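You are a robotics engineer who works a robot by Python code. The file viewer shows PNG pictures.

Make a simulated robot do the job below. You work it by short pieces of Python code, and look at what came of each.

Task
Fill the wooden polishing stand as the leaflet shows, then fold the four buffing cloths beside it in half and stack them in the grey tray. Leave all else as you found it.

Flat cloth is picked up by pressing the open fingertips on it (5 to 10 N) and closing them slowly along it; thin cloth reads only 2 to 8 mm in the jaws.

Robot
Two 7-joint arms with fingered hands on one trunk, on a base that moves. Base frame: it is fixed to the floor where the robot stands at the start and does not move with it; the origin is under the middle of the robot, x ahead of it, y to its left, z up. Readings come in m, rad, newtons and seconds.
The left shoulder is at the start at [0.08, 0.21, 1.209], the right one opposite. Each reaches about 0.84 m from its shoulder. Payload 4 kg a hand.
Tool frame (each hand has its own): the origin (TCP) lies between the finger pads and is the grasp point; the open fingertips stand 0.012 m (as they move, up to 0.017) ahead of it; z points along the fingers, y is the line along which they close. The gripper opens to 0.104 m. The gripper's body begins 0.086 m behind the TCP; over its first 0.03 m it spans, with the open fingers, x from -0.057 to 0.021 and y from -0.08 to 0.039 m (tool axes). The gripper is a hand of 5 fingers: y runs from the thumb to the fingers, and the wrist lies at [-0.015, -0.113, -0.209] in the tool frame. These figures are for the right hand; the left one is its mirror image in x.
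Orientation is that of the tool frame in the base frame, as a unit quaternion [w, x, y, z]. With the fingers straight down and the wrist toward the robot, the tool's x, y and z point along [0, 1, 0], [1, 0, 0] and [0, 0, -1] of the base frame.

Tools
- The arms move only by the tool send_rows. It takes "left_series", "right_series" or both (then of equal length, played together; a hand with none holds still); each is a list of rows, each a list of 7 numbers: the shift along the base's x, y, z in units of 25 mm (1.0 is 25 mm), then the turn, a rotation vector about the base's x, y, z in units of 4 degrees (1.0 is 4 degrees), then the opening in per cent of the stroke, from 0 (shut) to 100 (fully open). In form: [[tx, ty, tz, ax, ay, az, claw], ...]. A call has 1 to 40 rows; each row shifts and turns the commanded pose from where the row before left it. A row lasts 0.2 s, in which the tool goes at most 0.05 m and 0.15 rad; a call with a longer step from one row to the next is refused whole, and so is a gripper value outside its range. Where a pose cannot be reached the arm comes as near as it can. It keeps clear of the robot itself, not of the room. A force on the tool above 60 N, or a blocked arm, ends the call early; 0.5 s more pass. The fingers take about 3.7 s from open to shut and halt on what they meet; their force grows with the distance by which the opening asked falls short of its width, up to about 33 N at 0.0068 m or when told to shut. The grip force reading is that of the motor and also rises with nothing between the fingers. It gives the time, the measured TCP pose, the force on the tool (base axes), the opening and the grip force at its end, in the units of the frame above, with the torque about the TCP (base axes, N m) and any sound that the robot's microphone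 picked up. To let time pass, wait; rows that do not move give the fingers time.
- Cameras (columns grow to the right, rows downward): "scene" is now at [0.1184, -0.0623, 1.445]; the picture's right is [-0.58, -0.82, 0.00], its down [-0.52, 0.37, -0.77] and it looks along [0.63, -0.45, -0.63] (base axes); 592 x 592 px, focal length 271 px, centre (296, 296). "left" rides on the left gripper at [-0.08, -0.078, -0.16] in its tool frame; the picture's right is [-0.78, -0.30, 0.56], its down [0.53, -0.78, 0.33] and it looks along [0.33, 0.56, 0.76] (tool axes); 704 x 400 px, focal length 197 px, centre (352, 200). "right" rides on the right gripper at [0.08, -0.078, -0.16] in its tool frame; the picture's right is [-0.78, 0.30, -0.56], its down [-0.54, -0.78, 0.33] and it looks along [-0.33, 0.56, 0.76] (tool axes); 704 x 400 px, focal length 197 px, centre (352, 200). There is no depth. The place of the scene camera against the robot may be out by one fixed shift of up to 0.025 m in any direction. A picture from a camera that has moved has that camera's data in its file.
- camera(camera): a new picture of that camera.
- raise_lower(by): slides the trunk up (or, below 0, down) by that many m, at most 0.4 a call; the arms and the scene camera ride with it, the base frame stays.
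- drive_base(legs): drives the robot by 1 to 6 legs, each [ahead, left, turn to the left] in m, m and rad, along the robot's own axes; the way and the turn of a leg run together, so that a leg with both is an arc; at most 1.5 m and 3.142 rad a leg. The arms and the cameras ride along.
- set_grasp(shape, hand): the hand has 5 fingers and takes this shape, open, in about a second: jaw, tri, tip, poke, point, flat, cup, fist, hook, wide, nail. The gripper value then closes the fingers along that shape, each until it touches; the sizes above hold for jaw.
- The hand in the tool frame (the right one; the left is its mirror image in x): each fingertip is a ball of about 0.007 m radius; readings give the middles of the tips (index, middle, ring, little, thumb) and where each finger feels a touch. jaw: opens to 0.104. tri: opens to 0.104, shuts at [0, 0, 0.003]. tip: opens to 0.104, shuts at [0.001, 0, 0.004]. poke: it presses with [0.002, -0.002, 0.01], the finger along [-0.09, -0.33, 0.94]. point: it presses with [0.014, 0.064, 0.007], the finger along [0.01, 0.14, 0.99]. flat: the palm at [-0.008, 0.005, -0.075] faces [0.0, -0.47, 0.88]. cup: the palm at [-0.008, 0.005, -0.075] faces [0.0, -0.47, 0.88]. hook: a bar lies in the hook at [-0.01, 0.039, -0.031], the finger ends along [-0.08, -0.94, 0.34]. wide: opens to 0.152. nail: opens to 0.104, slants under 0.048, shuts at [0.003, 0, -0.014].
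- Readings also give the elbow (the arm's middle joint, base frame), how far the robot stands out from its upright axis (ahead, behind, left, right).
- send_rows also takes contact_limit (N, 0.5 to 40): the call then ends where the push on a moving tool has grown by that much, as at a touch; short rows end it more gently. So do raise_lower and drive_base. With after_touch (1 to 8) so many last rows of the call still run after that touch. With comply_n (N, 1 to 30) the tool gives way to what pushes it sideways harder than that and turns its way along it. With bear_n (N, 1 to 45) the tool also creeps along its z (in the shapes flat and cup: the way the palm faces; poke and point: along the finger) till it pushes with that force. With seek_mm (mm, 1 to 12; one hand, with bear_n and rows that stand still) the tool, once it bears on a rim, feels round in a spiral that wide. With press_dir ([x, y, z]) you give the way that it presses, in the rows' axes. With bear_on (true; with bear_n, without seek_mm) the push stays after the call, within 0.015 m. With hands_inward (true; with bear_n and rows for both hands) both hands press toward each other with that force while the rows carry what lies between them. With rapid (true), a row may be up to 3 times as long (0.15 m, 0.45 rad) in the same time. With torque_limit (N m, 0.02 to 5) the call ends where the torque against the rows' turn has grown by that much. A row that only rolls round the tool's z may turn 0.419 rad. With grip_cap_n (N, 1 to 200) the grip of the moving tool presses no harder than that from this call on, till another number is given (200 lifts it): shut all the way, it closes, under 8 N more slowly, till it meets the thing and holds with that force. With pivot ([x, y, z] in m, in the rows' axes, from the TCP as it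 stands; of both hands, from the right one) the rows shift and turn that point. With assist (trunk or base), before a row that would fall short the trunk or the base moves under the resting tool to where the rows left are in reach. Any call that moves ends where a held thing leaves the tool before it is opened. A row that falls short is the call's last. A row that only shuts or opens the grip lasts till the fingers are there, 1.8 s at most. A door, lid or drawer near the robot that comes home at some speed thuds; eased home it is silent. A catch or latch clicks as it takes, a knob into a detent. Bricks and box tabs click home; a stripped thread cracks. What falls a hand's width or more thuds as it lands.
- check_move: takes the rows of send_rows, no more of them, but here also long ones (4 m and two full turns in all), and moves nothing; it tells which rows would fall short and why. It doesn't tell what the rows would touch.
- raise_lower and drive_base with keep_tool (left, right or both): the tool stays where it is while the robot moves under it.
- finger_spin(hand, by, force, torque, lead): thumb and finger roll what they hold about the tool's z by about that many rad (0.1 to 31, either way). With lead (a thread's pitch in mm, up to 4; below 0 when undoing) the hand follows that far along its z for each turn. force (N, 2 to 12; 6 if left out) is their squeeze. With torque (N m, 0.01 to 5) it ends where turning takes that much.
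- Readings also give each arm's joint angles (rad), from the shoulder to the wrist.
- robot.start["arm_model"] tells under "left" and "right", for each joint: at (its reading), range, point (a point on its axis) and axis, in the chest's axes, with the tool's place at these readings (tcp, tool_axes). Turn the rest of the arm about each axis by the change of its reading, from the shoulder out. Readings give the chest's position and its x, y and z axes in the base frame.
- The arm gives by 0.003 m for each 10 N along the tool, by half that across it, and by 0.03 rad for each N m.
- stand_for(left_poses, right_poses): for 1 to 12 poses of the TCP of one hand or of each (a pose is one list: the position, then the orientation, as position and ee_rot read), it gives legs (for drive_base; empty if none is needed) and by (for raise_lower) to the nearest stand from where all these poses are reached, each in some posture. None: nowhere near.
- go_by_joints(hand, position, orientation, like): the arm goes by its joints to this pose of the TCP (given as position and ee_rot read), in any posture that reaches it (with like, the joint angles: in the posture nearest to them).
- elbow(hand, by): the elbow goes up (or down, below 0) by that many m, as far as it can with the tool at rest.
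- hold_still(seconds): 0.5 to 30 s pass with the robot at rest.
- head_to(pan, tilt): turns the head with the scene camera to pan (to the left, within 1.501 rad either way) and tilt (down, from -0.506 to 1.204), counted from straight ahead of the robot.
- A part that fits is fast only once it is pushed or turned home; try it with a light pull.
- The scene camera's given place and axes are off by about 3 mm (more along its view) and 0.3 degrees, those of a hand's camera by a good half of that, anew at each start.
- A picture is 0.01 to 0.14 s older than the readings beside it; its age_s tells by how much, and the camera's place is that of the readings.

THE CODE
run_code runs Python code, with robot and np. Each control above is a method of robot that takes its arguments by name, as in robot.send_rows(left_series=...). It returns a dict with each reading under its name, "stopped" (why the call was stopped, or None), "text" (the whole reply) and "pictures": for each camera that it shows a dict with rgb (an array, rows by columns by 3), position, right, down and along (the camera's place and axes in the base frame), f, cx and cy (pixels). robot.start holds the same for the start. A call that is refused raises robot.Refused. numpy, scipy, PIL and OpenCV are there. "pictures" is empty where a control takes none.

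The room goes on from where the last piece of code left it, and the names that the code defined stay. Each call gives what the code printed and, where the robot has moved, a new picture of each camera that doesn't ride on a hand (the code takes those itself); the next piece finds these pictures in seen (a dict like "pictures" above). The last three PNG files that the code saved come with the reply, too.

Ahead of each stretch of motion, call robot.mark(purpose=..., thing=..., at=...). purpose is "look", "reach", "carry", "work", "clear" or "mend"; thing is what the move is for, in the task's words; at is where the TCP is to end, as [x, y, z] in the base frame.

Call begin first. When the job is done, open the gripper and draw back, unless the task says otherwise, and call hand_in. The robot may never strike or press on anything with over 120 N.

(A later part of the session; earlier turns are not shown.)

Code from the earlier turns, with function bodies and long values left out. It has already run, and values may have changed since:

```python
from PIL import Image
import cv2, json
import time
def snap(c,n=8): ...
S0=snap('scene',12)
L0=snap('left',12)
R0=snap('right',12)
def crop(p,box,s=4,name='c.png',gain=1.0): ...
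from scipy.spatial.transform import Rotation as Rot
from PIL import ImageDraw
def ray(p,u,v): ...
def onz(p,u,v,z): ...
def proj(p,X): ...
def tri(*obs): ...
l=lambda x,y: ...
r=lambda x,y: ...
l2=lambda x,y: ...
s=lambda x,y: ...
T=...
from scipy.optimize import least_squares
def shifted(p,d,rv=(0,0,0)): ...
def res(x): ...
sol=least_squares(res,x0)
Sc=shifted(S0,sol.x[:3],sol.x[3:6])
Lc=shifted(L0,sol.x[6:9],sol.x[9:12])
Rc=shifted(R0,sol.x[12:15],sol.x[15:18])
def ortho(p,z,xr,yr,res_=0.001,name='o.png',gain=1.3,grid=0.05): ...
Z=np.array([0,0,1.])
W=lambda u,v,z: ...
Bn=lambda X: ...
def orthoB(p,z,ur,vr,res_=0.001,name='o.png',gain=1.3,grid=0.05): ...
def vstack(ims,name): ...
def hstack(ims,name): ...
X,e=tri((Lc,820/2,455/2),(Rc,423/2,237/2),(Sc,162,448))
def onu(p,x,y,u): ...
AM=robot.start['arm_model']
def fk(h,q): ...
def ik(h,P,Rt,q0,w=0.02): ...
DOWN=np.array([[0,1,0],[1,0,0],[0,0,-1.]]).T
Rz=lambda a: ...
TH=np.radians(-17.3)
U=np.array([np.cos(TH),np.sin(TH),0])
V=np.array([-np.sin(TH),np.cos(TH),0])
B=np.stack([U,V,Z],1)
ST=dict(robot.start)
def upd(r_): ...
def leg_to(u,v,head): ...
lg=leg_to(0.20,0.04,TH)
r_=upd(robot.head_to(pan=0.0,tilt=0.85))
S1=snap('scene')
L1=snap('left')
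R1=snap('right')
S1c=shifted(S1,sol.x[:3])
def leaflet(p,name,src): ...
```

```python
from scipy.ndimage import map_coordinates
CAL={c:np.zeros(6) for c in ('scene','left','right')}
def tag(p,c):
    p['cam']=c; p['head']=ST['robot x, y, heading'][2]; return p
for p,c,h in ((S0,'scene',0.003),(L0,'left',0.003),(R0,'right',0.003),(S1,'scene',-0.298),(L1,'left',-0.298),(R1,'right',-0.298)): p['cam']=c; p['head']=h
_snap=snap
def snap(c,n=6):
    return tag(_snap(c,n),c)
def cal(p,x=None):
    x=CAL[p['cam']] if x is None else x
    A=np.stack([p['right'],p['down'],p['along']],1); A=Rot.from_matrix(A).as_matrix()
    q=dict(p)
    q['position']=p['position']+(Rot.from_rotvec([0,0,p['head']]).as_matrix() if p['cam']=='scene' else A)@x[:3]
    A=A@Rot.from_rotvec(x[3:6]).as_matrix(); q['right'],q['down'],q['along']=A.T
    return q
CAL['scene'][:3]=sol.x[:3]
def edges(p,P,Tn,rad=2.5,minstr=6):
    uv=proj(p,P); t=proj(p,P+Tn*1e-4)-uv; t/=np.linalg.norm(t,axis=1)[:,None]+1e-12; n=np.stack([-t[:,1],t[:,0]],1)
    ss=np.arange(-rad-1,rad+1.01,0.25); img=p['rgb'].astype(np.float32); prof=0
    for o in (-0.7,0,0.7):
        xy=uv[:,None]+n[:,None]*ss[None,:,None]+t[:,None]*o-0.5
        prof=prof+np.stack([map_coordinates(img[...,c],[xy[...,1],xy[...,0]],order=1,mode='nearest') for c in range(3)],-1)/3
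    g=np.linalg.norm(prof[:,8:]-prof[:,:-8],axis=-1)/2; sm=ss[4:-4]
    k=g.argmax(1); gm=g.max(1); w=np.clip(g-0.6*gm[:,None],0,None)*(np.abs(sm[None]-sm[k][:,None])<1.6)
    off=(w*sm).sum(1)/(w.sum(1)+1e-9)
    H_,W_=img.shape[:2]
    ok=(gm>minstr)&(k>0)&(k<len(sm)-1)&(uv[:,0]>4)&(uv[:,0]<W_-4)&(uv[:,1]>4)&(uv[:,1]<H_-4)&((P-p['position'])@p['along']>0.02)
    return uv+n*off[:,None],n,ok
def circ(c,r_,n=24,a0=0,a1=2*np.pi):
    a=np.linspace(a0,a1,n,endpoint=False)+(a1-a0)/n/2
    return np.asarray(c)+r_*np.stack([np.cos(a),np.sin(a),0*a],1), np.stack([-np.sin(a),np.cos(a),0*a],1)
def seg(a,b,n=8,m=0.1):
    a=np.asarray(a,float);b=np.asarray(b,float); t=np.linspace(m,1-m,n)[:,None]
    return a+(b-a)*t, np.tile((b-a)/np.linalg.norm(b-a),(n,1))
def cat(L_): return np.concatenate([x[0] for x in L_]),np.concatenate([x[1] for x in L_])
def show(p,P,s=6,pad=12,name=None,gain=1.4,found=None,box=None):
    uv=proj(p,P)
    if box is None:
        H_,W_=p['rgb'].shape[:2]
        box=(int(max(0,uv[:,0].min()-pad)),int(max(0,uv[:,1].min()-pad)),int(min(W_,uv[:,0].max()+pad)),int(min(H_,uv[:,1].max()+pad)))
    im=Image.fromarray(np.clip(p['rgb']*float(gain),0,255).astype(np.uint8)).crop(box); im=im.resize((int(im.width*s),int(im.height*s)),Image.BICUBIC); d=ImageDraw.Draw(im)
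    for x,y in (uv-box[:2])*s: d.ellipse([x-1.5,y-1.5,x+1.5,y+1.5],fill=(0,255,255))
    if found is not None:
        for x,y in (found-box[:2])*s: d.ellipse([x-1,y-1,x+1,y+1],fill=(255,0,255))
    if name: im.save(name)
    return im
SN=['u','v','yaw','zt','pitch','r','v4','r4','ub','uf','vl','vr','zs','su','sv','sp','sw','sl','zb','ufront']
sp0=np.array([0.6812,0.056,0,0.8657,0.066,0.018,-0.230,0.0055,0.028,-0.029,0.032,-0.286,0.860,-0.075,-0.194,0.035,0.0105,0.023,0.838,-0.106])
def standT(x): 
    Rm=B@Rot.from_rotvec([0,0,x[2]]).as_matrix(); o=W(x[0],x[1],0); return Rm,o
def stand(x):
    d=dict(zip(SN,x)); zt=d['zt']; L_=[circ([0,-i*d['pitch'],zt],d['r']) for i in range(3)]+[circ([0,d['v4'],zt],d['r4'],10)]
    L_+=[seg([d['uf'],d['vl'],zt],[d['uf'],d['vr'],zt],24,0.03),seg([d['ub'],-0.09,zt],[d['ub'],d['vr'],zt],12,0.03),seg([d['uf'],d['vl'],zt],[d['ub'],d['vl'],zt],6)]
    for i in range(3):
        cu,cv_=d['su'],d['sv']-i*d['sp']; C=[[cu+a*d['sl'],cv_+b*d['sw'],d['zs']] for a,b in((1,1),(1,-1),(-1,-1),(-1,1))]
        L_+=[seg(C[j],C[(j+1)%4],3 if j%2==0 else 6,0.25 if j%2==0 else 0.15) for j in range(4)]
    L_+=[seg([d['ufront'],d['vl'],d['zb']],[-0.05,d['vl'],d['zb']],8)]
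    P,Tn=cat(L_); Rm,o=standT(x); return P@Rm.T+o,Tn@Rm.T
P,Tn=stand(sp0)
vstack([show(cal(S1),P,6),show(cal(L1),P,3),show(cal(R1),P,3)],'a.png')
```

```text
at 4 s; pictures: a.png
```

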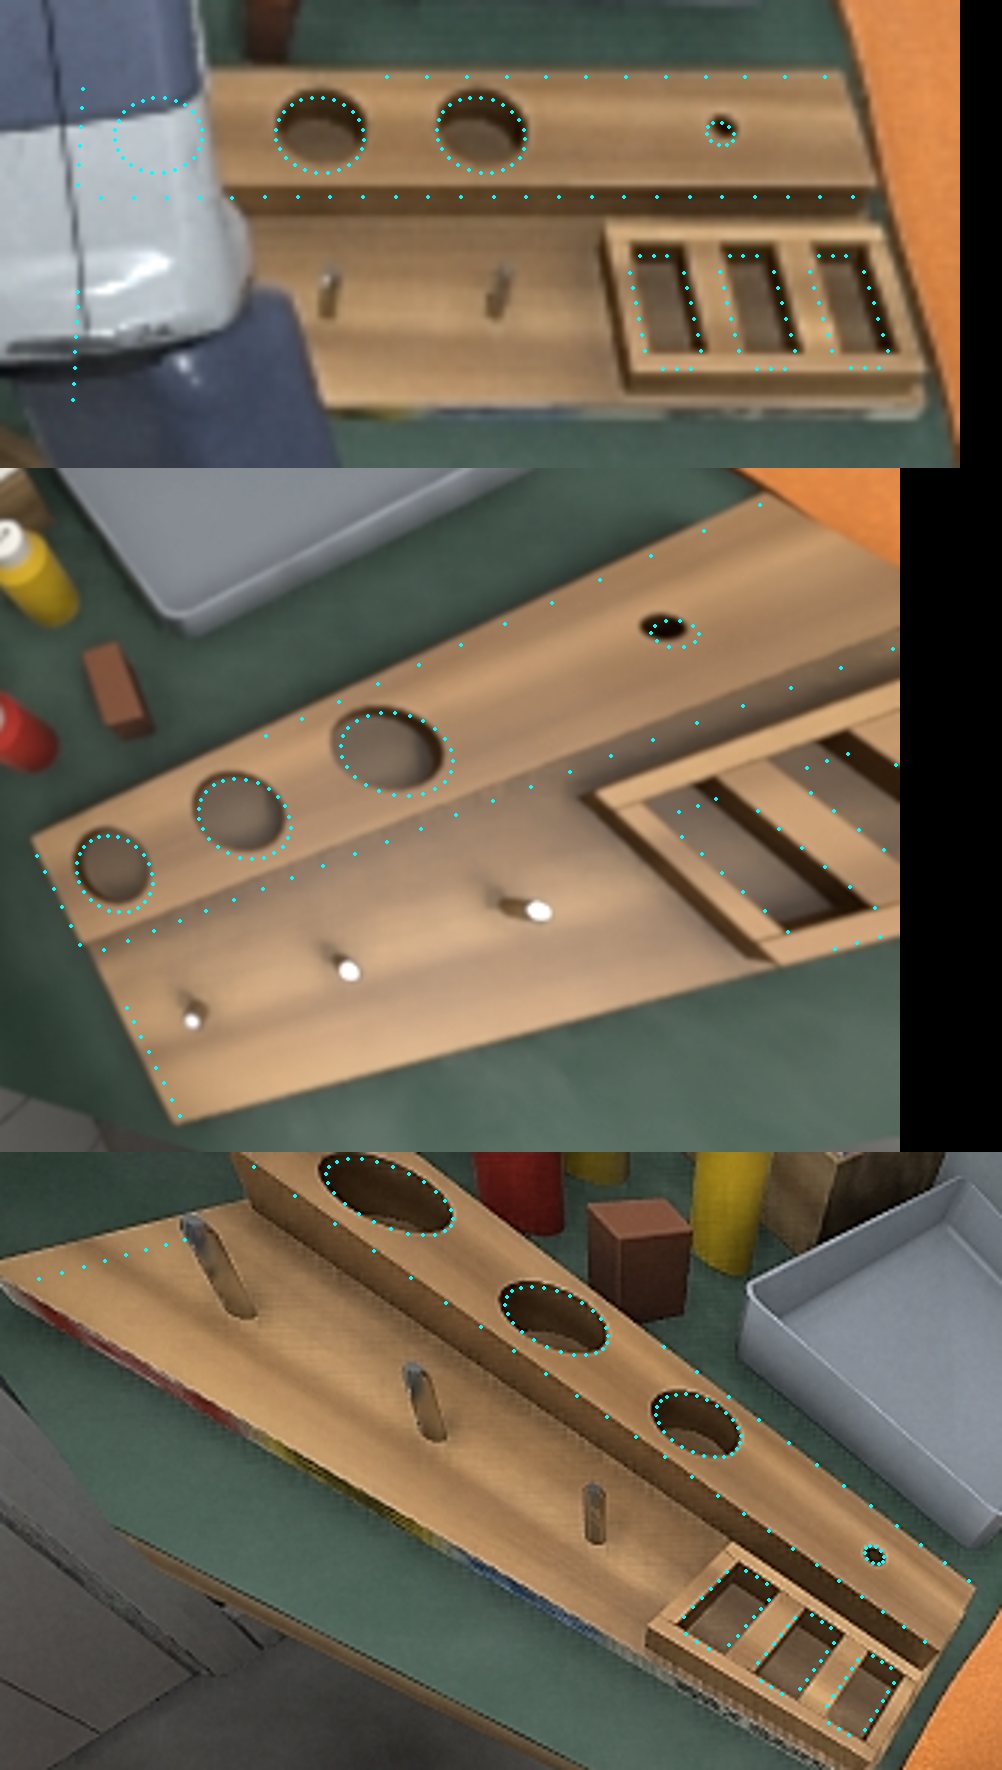

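```python
PT={k:list(v) for k,v in T.items()}
a2=lambda p,x,y:(p,x/2,y/2); c8=lambda x,y:(L1,290+x/8,200+y/8); s10=lambda x,y:(S1,155+x/10,260+y/10)
for k,o in {'hole1':[a2(L1,883,558),a2(R1,267,27)],'hole2':[a2(L1,967,522),a2(R1,379,109)],'hole3':[a2(L1,1066,481),a2(R1,474,180)],'hole4':[a2(L1,1250,399),a2(R1,593,269)],
 'cornerBL':[a2(L1,830,541)],'cornerFL':[a2(L1,926,730)],'peg1top':[a2(L1,937,661)],'yelcap':[a2(L1,810,342)],'redcap':[c8(836,228)],'bluewheel':[c8(657,498)],'browntop':[c8(1212,152),a2(R1,435,44)],
 'peg1base':[a2(R1,171,104)],'peg2base':[a2(R1,299,187)],'peg3base':[a2(R1,407,257)],
 'redwheel':[s10(635,700),l(683,837),(S0,100+235/6,240+697/6)],'bluecap':[s10(579,248),(L0,320+370/12,110+160/12)],'yelwheel':[c8(782,110),l(962,508)]}.items(): PT.setdefault(k,[]); PT[k]+=o
VIEWS=[S0,L0,R0,S1,L1,R1]
pk=list(PT); PX={k:tri(*[(cal(p),u,v) for p,u,v in PT[k]])[0] for k in pk}
SP=sp0.copy()
def vis(p,P):
    uv=proj(p,P); m=np.ones(len(P),bool)
    for poly in p.get('mask',[]):
        m&=np.array([cv2.pointPolygonTest(np.float32(poly),(float(a),float(b)),False)<0 for a,b in uv])
    return m
S1['mask']=[[(230,170),(295,170),(308,365),(325,400),(250,410)]]
R0['mask']=[[(350,190),(400,160),(704,200),(704,400),(300,400)]]
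def BA(use_edges=True,rad=2.5):
    global SP
    obs=[]
    if use_edges:
        P,Tn=stand(SP)
        for p in VIEWS:
            q=cal(p); f_,n,ok=edges(q,P,Tn,rad); ok&=vis(q,P); obs.append((p,f_[ok],n[ok],ok))
    cs=['scene','left','right']; nv=len(VIEWS)
    def un(x): return {c:x[6*i:6*i+6] for i,c in enumerate(cs)},x[18:18+len(SN)],x[18+len(SN):18+len(SN)+6*nv].reshape(nv,6),x[18+len(SN)+6*nv:].reshape(-1,3)
    def f(x):
        C,s_,D,X=un(x); out=[]; Q={id(p):shifted(cal(p,C[p['cam']]),D[i,:3],D[i,3:]) for i,p in enumerate(VIEWS)}
        for i,k in enumerate(pk):
            for p,u,v in PT[k]: out.append((proj(Q[id(p)],X[i])[0]-[u,v])/0.5)
        P,_=stand(s_)
        for p,f_,n,ok in obs: out.append(((proj(Q[id(p)],P[ok])-f_)*n).sum(1)/0.6)
        out+=[C['scene']/([0.015]*3+[0.004]*3),C['left']/([0.0015]*3+[0.0025]*3),C['right']/([0.0015]*3+[0.0025]*3),(s_-sp0)/0.01,(D/([0.0005]*3+[0.001]*3)).ravel()]
        Xd=dict(zip(pk,X))
        for g in (['hole1','hole2','hole3','hole4','cornerBL'],['cornerFL','peg1base','peg2base','peg3base'],['redcap','yelcap','bluecap'],['redwheel','bluewheel','yelwheel']):
            zs=np.array([Xd[k][2] for k in g]); out.append((zs-zs.mean())/0.0003)
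        return np.concatenate(out)
    x0=np.r_[np.concatenate([CAL[c] for c in cs]),SP,np.zeros(6*nv),np.concatenate([PX[k] for k in pk])]
    s_=least_squares(f,x0,loss='soft_l1',x_scale=0.001,max_nfev=25)
    C,SP,D,X=un(s_.x)
    for c in cs: CAL[c]=C[c].copy()
    for i,k in enumerate(pk): PX[k]=X[i]
    print('rms',np.sqrt(np.mean(s_.fun**2)),'med',np.median(np.abs(s_.fun))); return D
t0=time.time()
BA(False); SP[:2]=Bn(PX['hole1'])[:2]; SP[3]=PX['hole1'][2]; SP[13]=-0.072
BA(True,4); BA(True,2.5); D=BA(True,1.5)
print(time.time()-t0); print(CAL); print(D); print(dict(zip(SN,SP.round(4))))
for k in pk: print(k,Bn(PX[k]))
P,Tn=stand(SP)
vstack([show(cal(S1),P,6),show(cal(L1),P,3),show(cal(R1),P,3)],'a.png')
```

```text
rms 0.4900617938071959 med 0.22415835807373696
rms 1.284376859037222 med 0.25293446062626557
rms 0.6529136186977998 med 0.22732254645701466
rms 0.4241874073376409 med 0.21442161159765882
10.296101093292236
{'scene': array([-0.0056,  0.0029,  0.0093,  0.0038, -0.0042, -0.0004]), 'left': array([-0.0003,  0.0001, -0.0028, -0.001 , -0.0011,  0.0018]), 'right': array([-0.0002, -0.0003,  0.0039, -0.0016,  0.0014, -0.001 ])}
[[ 0.0002 -0.0001 -0.     -0.0003 -0.0004  0.0001]
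 [ 0.      0.0002 -0.      0.0006 -0.0002 -0.0001]
 [-0.0001 -0.     -0.     -0.0004 -0.0001  0.0002]
 [-0.0001  0.0002  0.      0.0002  0.0002  0.    ]
 [-0.0002 -0.0002  0.0001 -0.0001  0.0004  0.0001]
 [ 0.0002 -0.     -0.0001  0.0001  0.0002 -0.0002]]
{'u': np.float64(0.6839), 'v': np.float64(0.0559), 'yaw': np.float64(-0.0031), 'zt': np.float64(0.8622), 'pitch': np.float64(0.066), 'r': np.float64(0.0187), 'v4': np.float64(-0.2321), 'r4': np.float64(0.0052), 'ub': np.float64(0.0284), 'uf': np.float64(-0.0279), 'vl': np.float64(0.0332), 'vr': np.float64(-0.2861), 'zs': np.float64(0.8563), 'su': np.float64(-0.073), 'sv': np.float64(-0.1961), 'sp': np.float64(0.036), 'sw': np.float64(0.011), 'sl': np.float64(0.0234), 'zb': np.float64(0.8397), 'ufront': np.float64(-0.1052)}
redcap [0.7694 0.0703 0.9243]
yelcap [0.8498 0.0098 0.9242]
bluewheel [0.7634 0.1663 0.8417]
hole1 [0.683  0.0555 0.8633]
hole2 [ 0.6832 -0.0101  0.8634]
hole3 [ 0.6825 -0.0761  0.8634]
hole4 [ 0.6833 -0.1758  0.8633]
cornerBL [0.7111 0.0871 0.8633]
cornerFL [0.5761 0.0919 0.8361]
peg1base [0.6149 0.0567 0.8362]
peg1top [0.6144 0.0559 0.8689]
peg2base [ 0.6148 -0.0095  0.8362]
peg3base [ 0.6147 -0.0759  0.8362]
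browntop [0.763  0.0056 0.8722]
redwheel [0.7247 0.2506 0.8416]
bluecap [0.8107 0.2645 0.9243]
yelwheel [0.8387 0.0917 0.8416]
at 4 s; pictures: a.png
```

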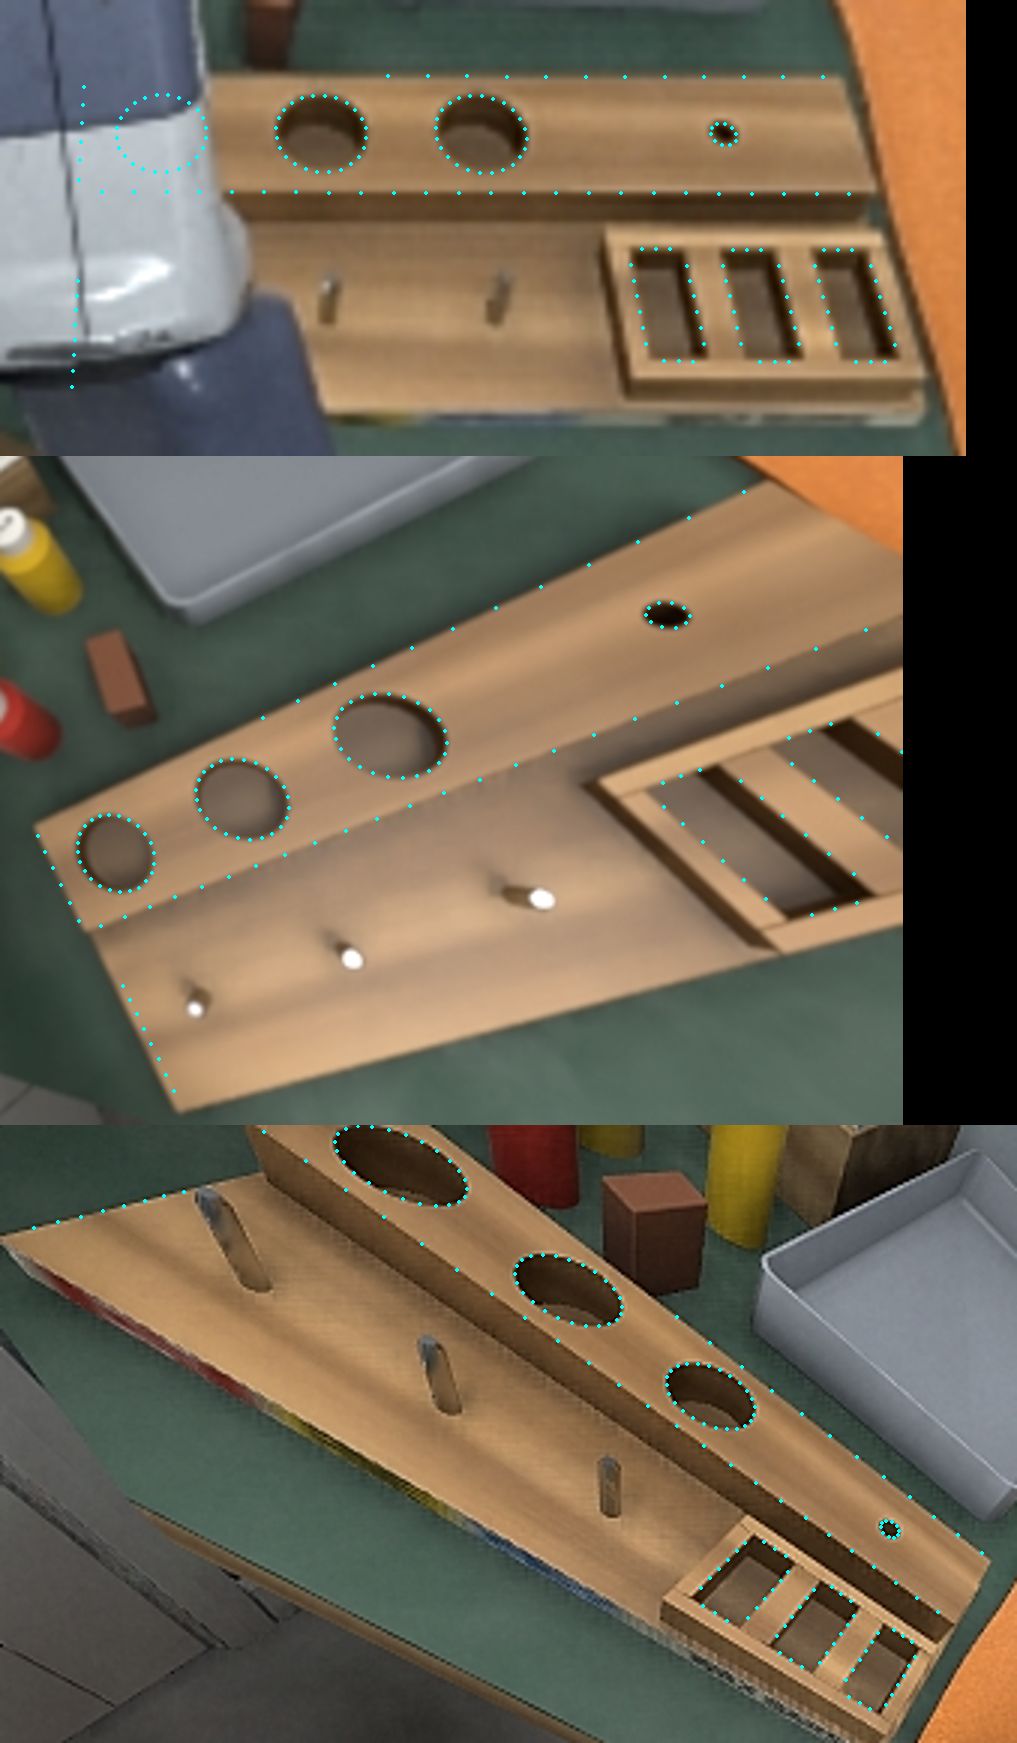

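```python
def cylsil(p,c,ax,r_,h0,h1,n=8):
    d=np.asarray(c)-p['position']; dp=d-ax*(d@ax); D_=np.linalg.norm(dp); e=dp/D_; s_=np.cross(ax,e); k=r_/D_
    return cat([seg(c+ax*h0+r_*(-k*e+sg*np.sqrt(1-k*k)*s_),c+ax*h1+r_*(-k*e+sg*np.sqrt(1-k*k)*s_),n) for sg in(1,-1)])
def near(p,c,half=1.2):
    d=p['position']-c; a=np.arctan2(d[1],d[0]); return a-half,a+half
def bottle(p,x):
    u,v,zb,r_,hb,rc,zt=x; c=W(u,v,0)
    return cat([cylsil(p,c,Z,r_,zb,zb+hb),circ(c+Z*zb,r_,8,*near(p,c)),circ(c+Z*zt,rc,12)])
def wheel(p,x):
    u,v,zb,r_,zt,rh=x; c=W(u,v,0)
    return cat([circ(c+Z*zt,r_,24),circ(c+Z*zb,r_,10,*near(p,c)),circ(c+Z*zt,rh,6)])
def boxe(p,c,A,hs,n=5):
    L_=[]; d=A.T@(p['position']-c)
    for i in range(3):
        j,k=(i+1)%3,(i+2)%3
        for a in(1,-1):
            for b in(1,-1):
                if a*d[j]>hs[j] or b*d[k]>hs[k]:
                    o=c+A[:,j]*a*hs[j]+A[:,k]*b*hs[k]; L_.append(seg(o-A[:,i]*hs[i],o+A[:,i]*hs[i],n if hs[i]>0.012 else 3,0.2))
    return cat(L_)
def bar(p,x):
    u,v,zb,yaw,l_,w_,h_=x; return boxe(p,W(u,v,zb+h_/2),B@Rot.from_rotvec([0,0,yaw]).as_matrix(),np.array([l_,w_,h_])/2)
def fit(model,x0,views,sig,rads=(3,2,1.5),name=None,s=6,quiet=False):
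    x0=np.array(x0,float); x=x0.copy(); Q=[cal(p) for p in views]; sig=np.array(sig,float)
    for rad in rads:
        obs=[]
        for q in Q:
            P,Tn=model(q,x); f_,n,ok=edges(q,P,Tn,rad); ok&=vis(q,P); obs.append((q,f_,n,ok))
        def f(x):
            o=[]
            for q,f_,n,ok in obs:
                P=model(q,x)[0]
                o.append((((proj(q,P)-f_)*n).sum(1)/0.35)[ok] if len(P)==len(ok) else np.zeros(ok.sum()))
            return np.concatenate(o+[(x-x0)/sig])
        s_=least_squares(f,x,loss='cauchy',x_scale=sig); x=s_.x
    ims=[]
    for q,f_,n,ok in obs:
        P=model(q,x)[0]; uv=proj(q,P); ims.append(show(q,P,s=s or 380/(np.ptp(uv,axis=0).max()+16),pad=8))
    if not quiet: print(x,'med',round(np.median(np.abs(s_.fun))*0.35,2))
    if name: hstack(ims,name)
    return x,ims
OB={}; rows=[]
def row(ims):
    hstack(ims,'tmp.jpg'); return Image.open('tmp.jpg').copy()
bs=[0.003,0.003,0.003,0.002,0.003,0.002,0.003]
for k,uv,vs in (('red',(0.7694,0.0703),[S0,L0,R0,L1]),('yellow',(0.8498,0.0098),[S0,L0,S1,L1]),('blue',(0.8107,0.2645),[S0,L0,S1])):
    OB[k+'_bottle'],ims=fit(bottle,[*uv,0.822,0.0165,0.075,0.010,0.9243],vs,bs,s=0); rows.append(row(ims))
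vstack(rows,'a.png'); rows=[]
for k,x,vs in (('brown',(0.763,0.0056,0.822,-0.1,0.042,0.018,0.05),[L0,S1,L1,R1]),('green',(0.695,0.190,0.822,0.25,0.042,0.018,0.05),[S0,L0,S1]),('white',(0.855,0.343,0.822,-0.45,0.042,0.018,0.05),[L0,S1])):
    OB[k+'_bar'],ims=fit(bar,x,vs,[0.005,0.005,0.002,0.2,0.002,0.002,0.002],rads=(4,3,2,1.5),s=0); rows.append(row(ims))
vstack(rows,'b.png'); rows=[]
for k,uv,vs in (('red',(0.7247,0.2506),[S0,L0,S1]),('blue',(0.7634,0.1663),[S0,L0,R0,L1]),('yellow',(0.8387,0.0917),[L0,L1])):
    OB[k+'_wheel'],ims=fit(wheel,[*uv,0.822,0.025,0.8416,0.0045],vs,[0.003,0.003,0.003,0.002,0.003,0.002],s=0); rows.append(row(ims))
vstack(rows,'c.png')
```

```text
[0.7691 0.0706 0.8247 0.0175 0.075  0.0119 0.9246] med 0.17
[0.8502 0.0103 0.8245 0.0177 0.075  0.0118 0.9245] med 0.18
[0.8137 0.2656 0.8187 0.0171 0.075  0.012  0.921 ] med 0.13
[ 0.7644  0.0053  0.8217 -0.2205  0.0443  0.0191  0.0504] med 0.23
[0.6957 0.1867 0.8183 0.2363 0.0454 0.0196 0.0503] med 0.15
[ 0.8541  0.3398  0.8189 -0.4608  0.0447  0.021   0.0502] med 0.17
[0.7275 0.2521 0.82   0.0257 0.8379 0.004 ] med 0.11
[0.7636 0.1665 0.8216 0.0252 0.8411 0.004 ] med 0.12
[0.8398 0.092  0.8238 0.0255 0.8409 0.0036] med 0.12
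at 4 s; pictures: a.png, b.png, c.png
```

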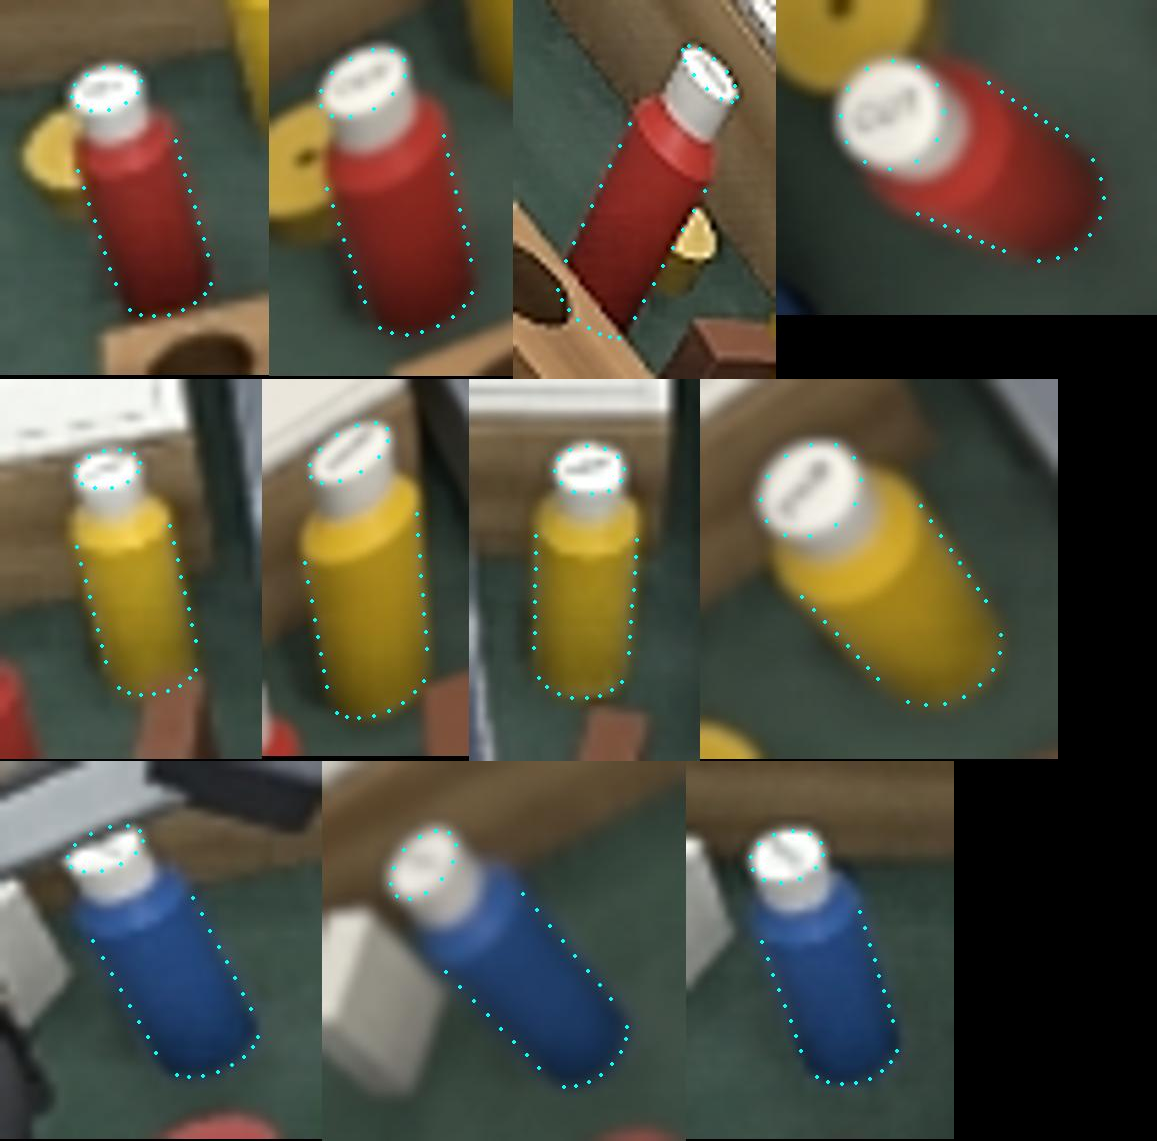

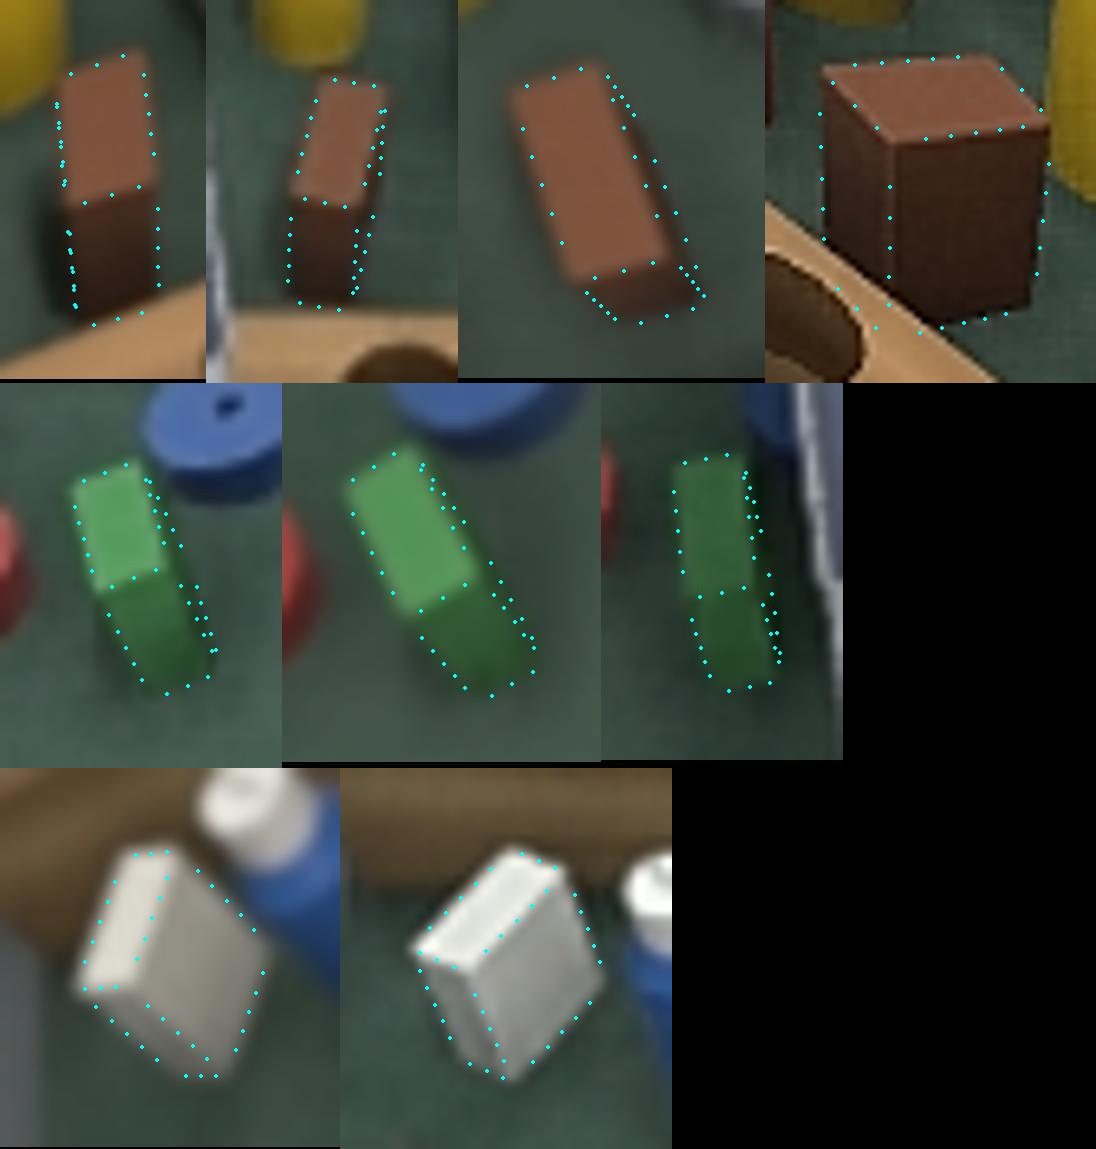

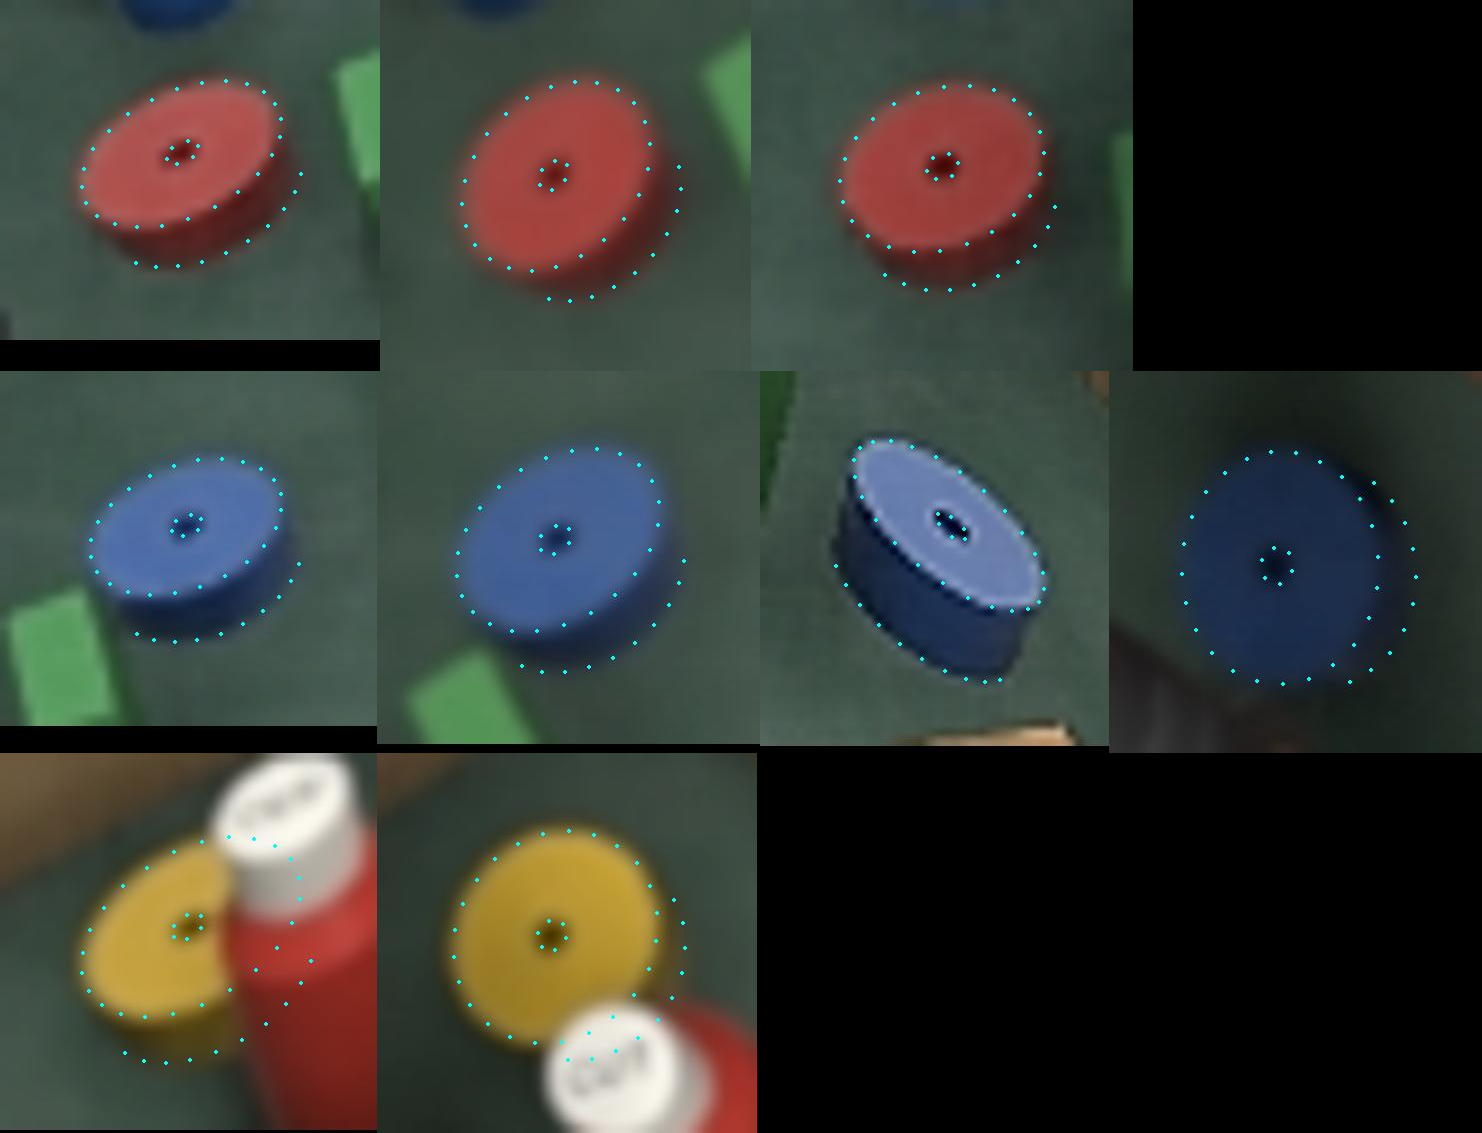

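```python
from scipy.spatial.transform import Slerp
for nm,o in (('TL',[a2(L1,319,318),(S1,162,153),(S0,55+25/8,190+150/8)]),('TR',[(S1,322.5,153),(S0,55+1225/8,190+35/8)]),('BR',[(L1,220+1332/7,1025/7),(S1,320.5,267),l(1180,140),r(787,308)])):
    X,e=tri(*[(cal(p),u,v) for p,u,v in o]); print(nm,Bn(X),e)
def O(yaw,fwd=0,side=0):
    return Rz(yaw)@DOWN@Rot.from_rotvec([-np.radians(fwd),0,0]).as_matrix()@Rot.from_rotvec([0,np.radians(side),0]).as_matrix()
def pose(h):
    w,x,y,z=ST[h+'_ee_rot']; return Bn(ST[h+'_position']), B.T@Rot.from_quat([x,y,z,w]).as_matrix()
GR={'left':100.,'right':100.}
pct=lambda w: float(np.clip(w/0.104*100,0,100))
def dense(h,wps,blend=0.03,start=None):
    p0,R0_=start or pose(h); Ps=[p0];Rs=[R0_];Gs=[GR[h]]
    for w in wps:
        Ps.append(Ps[-1] if w[0] is None else np.array(w[0],float)); Rs.append(Rs[-1] if len(w)<2 or w[1] is None else w[1]); Gs.append(Gs[-1] if len(w)<3 or w[2] is None else pct(w[2]))
    Ps=np.array(Ps); RR=Rot.from_matrix(np.array(Rs)); n=len(Ps)
    ln=np.array([max(np.linalg.norm(Ps[i+1]-Ps[i]),(RR[i+1]*RR[i].inv()).magnitude()*0.3,1e-5) for i in range(n-1)]); cs=np.r_[0,np.cumsum(ln)]
    s_=np.linspace(0,cs[-1],600); lin=lambda s_:np.stack([np.interp(s_,cs,Ps[:,k]) for k in range(3)],-1); P=lin(s_)
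    for i in range(1,n-1):
        b=min(blend,ln[i-1]/2,ln[i]/2); m=np.abs(s_-cs[i])<b; t=((s_[m]-cs[i]+b)/(2*b))[:,None]
        P[m]=(1-t)**2*lin(cs[i]-b)+2*t*(1-t)*Ps[i]+t**2*lin(cs[i]+b)
    return P,Slerp(cs,RR)(np.clip(s_,0,cs[-1])),np.interp(s_,cs,Gs)
def plan(h,wps,v=0.035,w=0.12,n=None,blend=0.03,start=None,ease=True):
    P,RR,G=dense(h,wps,blend,start)
    c=np.maximum(np.linalg.norm(np.diff(P,axis=0),axis=1)/v,(RR[1:]*RR[:-1].inv()).magnitude()/w); c=np.maximum(c,np.abs(np.diff(G))/8)+1e-9
    cs=np.r_[0,np.cumsum(c)]; ramp=1.5 if ease else 0
    N=n or max(1,int(np.ceil(cs[-1]+ramp)))
    t=np.arange(N)+0.5; sp=np.minimum(1,np.minimum(t+0.3,N-t+0.3)/2.2) if ease else np.ones(N); tt=np.r_[0,np.cumsum(sp)]/sp.sum()*cs[-1]
    ii=np.interp(tt,cs,np.arange(len(cs)))
    Pn=np.stack([np.interp(ii,np.arange(len(cs)),P[:,k]) for k in range(3)],-1); Rn=Slerp(np.arange(len(cs)),RR)(np.clip(ii,0,len(cs)-1)); Gn=np.interp(ii,np.arange(len(cs)),G)
    return [[*map(float,B@(Pn[i+1]-Pn[i])/0.025),*map(float,B@(Rn[i+1]*Rn[i].inv()).as_rotvec()/np.radians(4)),float(np.clip(Gn[i+1],0,100))] for i in range(N)]
def status(hs=('left','right')):
    print('t',ST['t'],'stopped:',ST['stopped'],[ln for ln in ST['text'].split('\n') if not any(ln.startswith(k) for k in ('t:','left_pos','right_pos','left_ee','right_ee','left_wrist_force:','right_wrist_force:','left_mom','right_mom','left_grip','right_grip','left_shape','right_shape','left_fingertips','right_fingertips','left_joint','right_joint','left_elbow','right_elbow','trunk tr','robot x','stands out','chest','head pan'))])
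    for h in hs:
        p,A=pose(h); print(' ',h,p,'yaw %.1f'%np.degrees(np.arctan2(A[1,1],A[0,1])),'z',A[:,2].round(3),'F',Bn(ST[h+'_wrist_force']).round(1),'w',ST[h+'_gripper_width'],'gf',ST[h+'_gripper_force'],'elb',Bn(ST[h+'_elbow']).round(2),'q',np.round(ST[h+'_joint angles'],2))
def series(left=None,right=None,v=0.035,w=0.12,blend=0.03,ease=True):
    pl={h:x for h,x in(('left',left),('right',right)) if x is not None}
    N=max(len(plan(h,x,v,w,blend=blend,ease=ease)) for h,x in pl.items())
    return {h+'_series':plan(h,x,v,w,N,blend,ease=ease) for h,x in pl.items()}
def check(left=None,right=None,**k):
    s_=series(left,right,**k); r_=robot.check_move(**s_); print(len(list(s_.values())[0]),'rows:',r_['text']); return r_
def send(s_,quiet=False,**k):
    r_=upd(robot.send_rows(**s_,**k))
    for key,rows in s_.items(): GR[key[:-7]]=rows[-1][6]
    if not quiet: status([key[:-7] for key in s_])
    return r_
def go(left=None,right=None,v=0.035,w=0.12,blend=0.03,ease=True,quiet=False,**k):
    return send(series(left,right,v,w,blend,ease),quiet,**k)
def grip(h,width,n=1,**k):
    return send({h+'_series':[[0,0,0,0,0,0,pct(width)]]*n},**k)
def mark(purpose,thing,at): robot.mark(purpose=purpose,thing=thing,at=W(*at).tolist())
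check(left=[((0.80,0.255,1.0),O(15),0.06)],right=[((0.60,-0.15,1.01),),((0.769,0.0706,0.97),O(10),0.06)])
mark('reach','red bottle',(0.769,0.0706,0.97))
upd(robot.set_grasp(shape='tri',hand='right')); upd(robot.set_grasp(shape='tri',hand='left')); print(ST['right_fingertips'],ST['left_fingertips']); status()
```

```text
TL [1.0664 0.3969 1.1561] [[-0.4, -0.4], [-0.6, -0.1], [0.6, 0.3]]
TR [ 1.0612 -0.0231  1.1562] [[-0.1, 0.1], [0.0, -0.1]]
BR [ 0.9084 -0.0223  0.8967] [[0.7, -0.1], [-1.2, 0.4], [0.3, -1.2], [0.4, 0.4]]
14 rows: every row is in reach
left fingertips at the last pose, as now bent (base frame): [[0.897, -0.001, 0.997], [0.899, 0.016, 0.996], [0.9, 0.033, 1.0], [0.898, 0.048, 1.019], [0.78, 0.009, 0.999]]
right fingertips at the last pose, as now bent (base frame): [[0.813, -0.161, 0.968], [0.812, -0.178, 0.967], [0.81, -0.195, 0.971], [0.806, -0.21, 0.99], [0.696, -0.153, 0.968]]
[[0.008, 0.0576, 0.0033], [-0.0092, 0.0595, 0.004], [-0.0254, -0.007, -0.0541], [-0.036, -0.0075, -0.0616], [0.0005, -0.06, 0.002]] [[-0.0078, 0.0588, 0.0027], [0.009, 0.0595, 0.0039], [0.0253, -0.0062, -0.0506], [0.0375, -0.0099, -0.0554], [-0.0001, -0.0597, 0.0028]]
t 5.5 stopped: None []
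  left [0.7296 0.0754 1.0543] yaw 0.1 z [-0.003  0.002 -1.   ] F [ 0.2 -0.9  0. ] w 0.1022 gf 0.1 elb [0.41 0.04 1.05] q [-0.94  1.05  0.7   1.64 -0.79 -1.71 -0.13]
  right [ 0.5245 -0.2746  0.9649] yaw 0.1 z [-0.002  0.004 -1.   ] F [-0.9 -0.4 -1.2] w 0.1022 gf 0.0 elb [ 0.25 -0.26  0.92] q [ 1.71  0.36 -1.06  2.39  0.69 -1.87 -0.14]
at 6 s; pictures: scene
```

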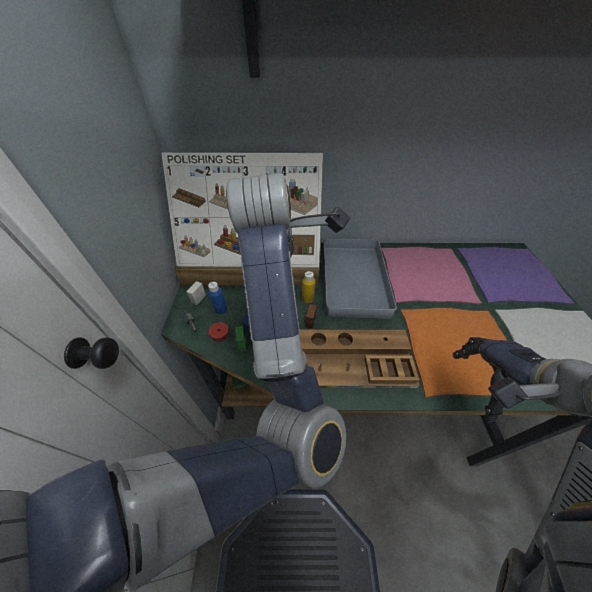

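```python
mark('reach','red bottle',(0.769,0.0706,0.955))
go(left=[((0.785,0.295,1.02),O(0),0.06)],right=[((0.62,-0.14,1.0),),((0.755,0.05,0.985),O(22)),((0.769,0.0706,0.955),O(25),0.06)],blend=0.06)
S2=snap('scene'); L2=snap('left'); R2=snap('right')
print(ST['right_fingertips'])
crop(L2,(0,0,704,400),2,'l.png',1.3); crop(R2,(0,0,704,400),2,'r.png',1.3)
```

```text
t 10.6 stopped: None ["left joints allow a turn about the tool's z of: [1.92, -2.269]", "right joints allow a turn about the tool's z of: [1.92, -1.745]"]
  left [0.7844 0.2956 1.0208] yaw 0.1 z [-0.003 -0.    -1.   ] F [-1.2 -0.7  1.1] w 0.0592 gf 0.1 elb [0.5  0.13 1.05] q [-0.42  1.06  0.87  1.57 -0.51 -1.66 -0.6 ]
  right [0.768  0.0716 0.9554] yaw 25.0 z [-0.001 -0.006 -1.   ] F [ 0.2  0.5 -0.7] w 0.0598 gf 0.0 elb [ 0.52 -0.22  1.04] q [ 0.15  1.03 -1.    1.4   0.57 -1.38  0.49]
[[0.0076, 0.0374, 0.004], [-0.0097, 0.0367, 0.0046], [-0.0254, -0.007, -0.0541], [-0.036, -0.0075, -0.0616], [0.0004, -0.0384, 0.0029]]
at 11 s; pictures: scene, l.png, r.png
```

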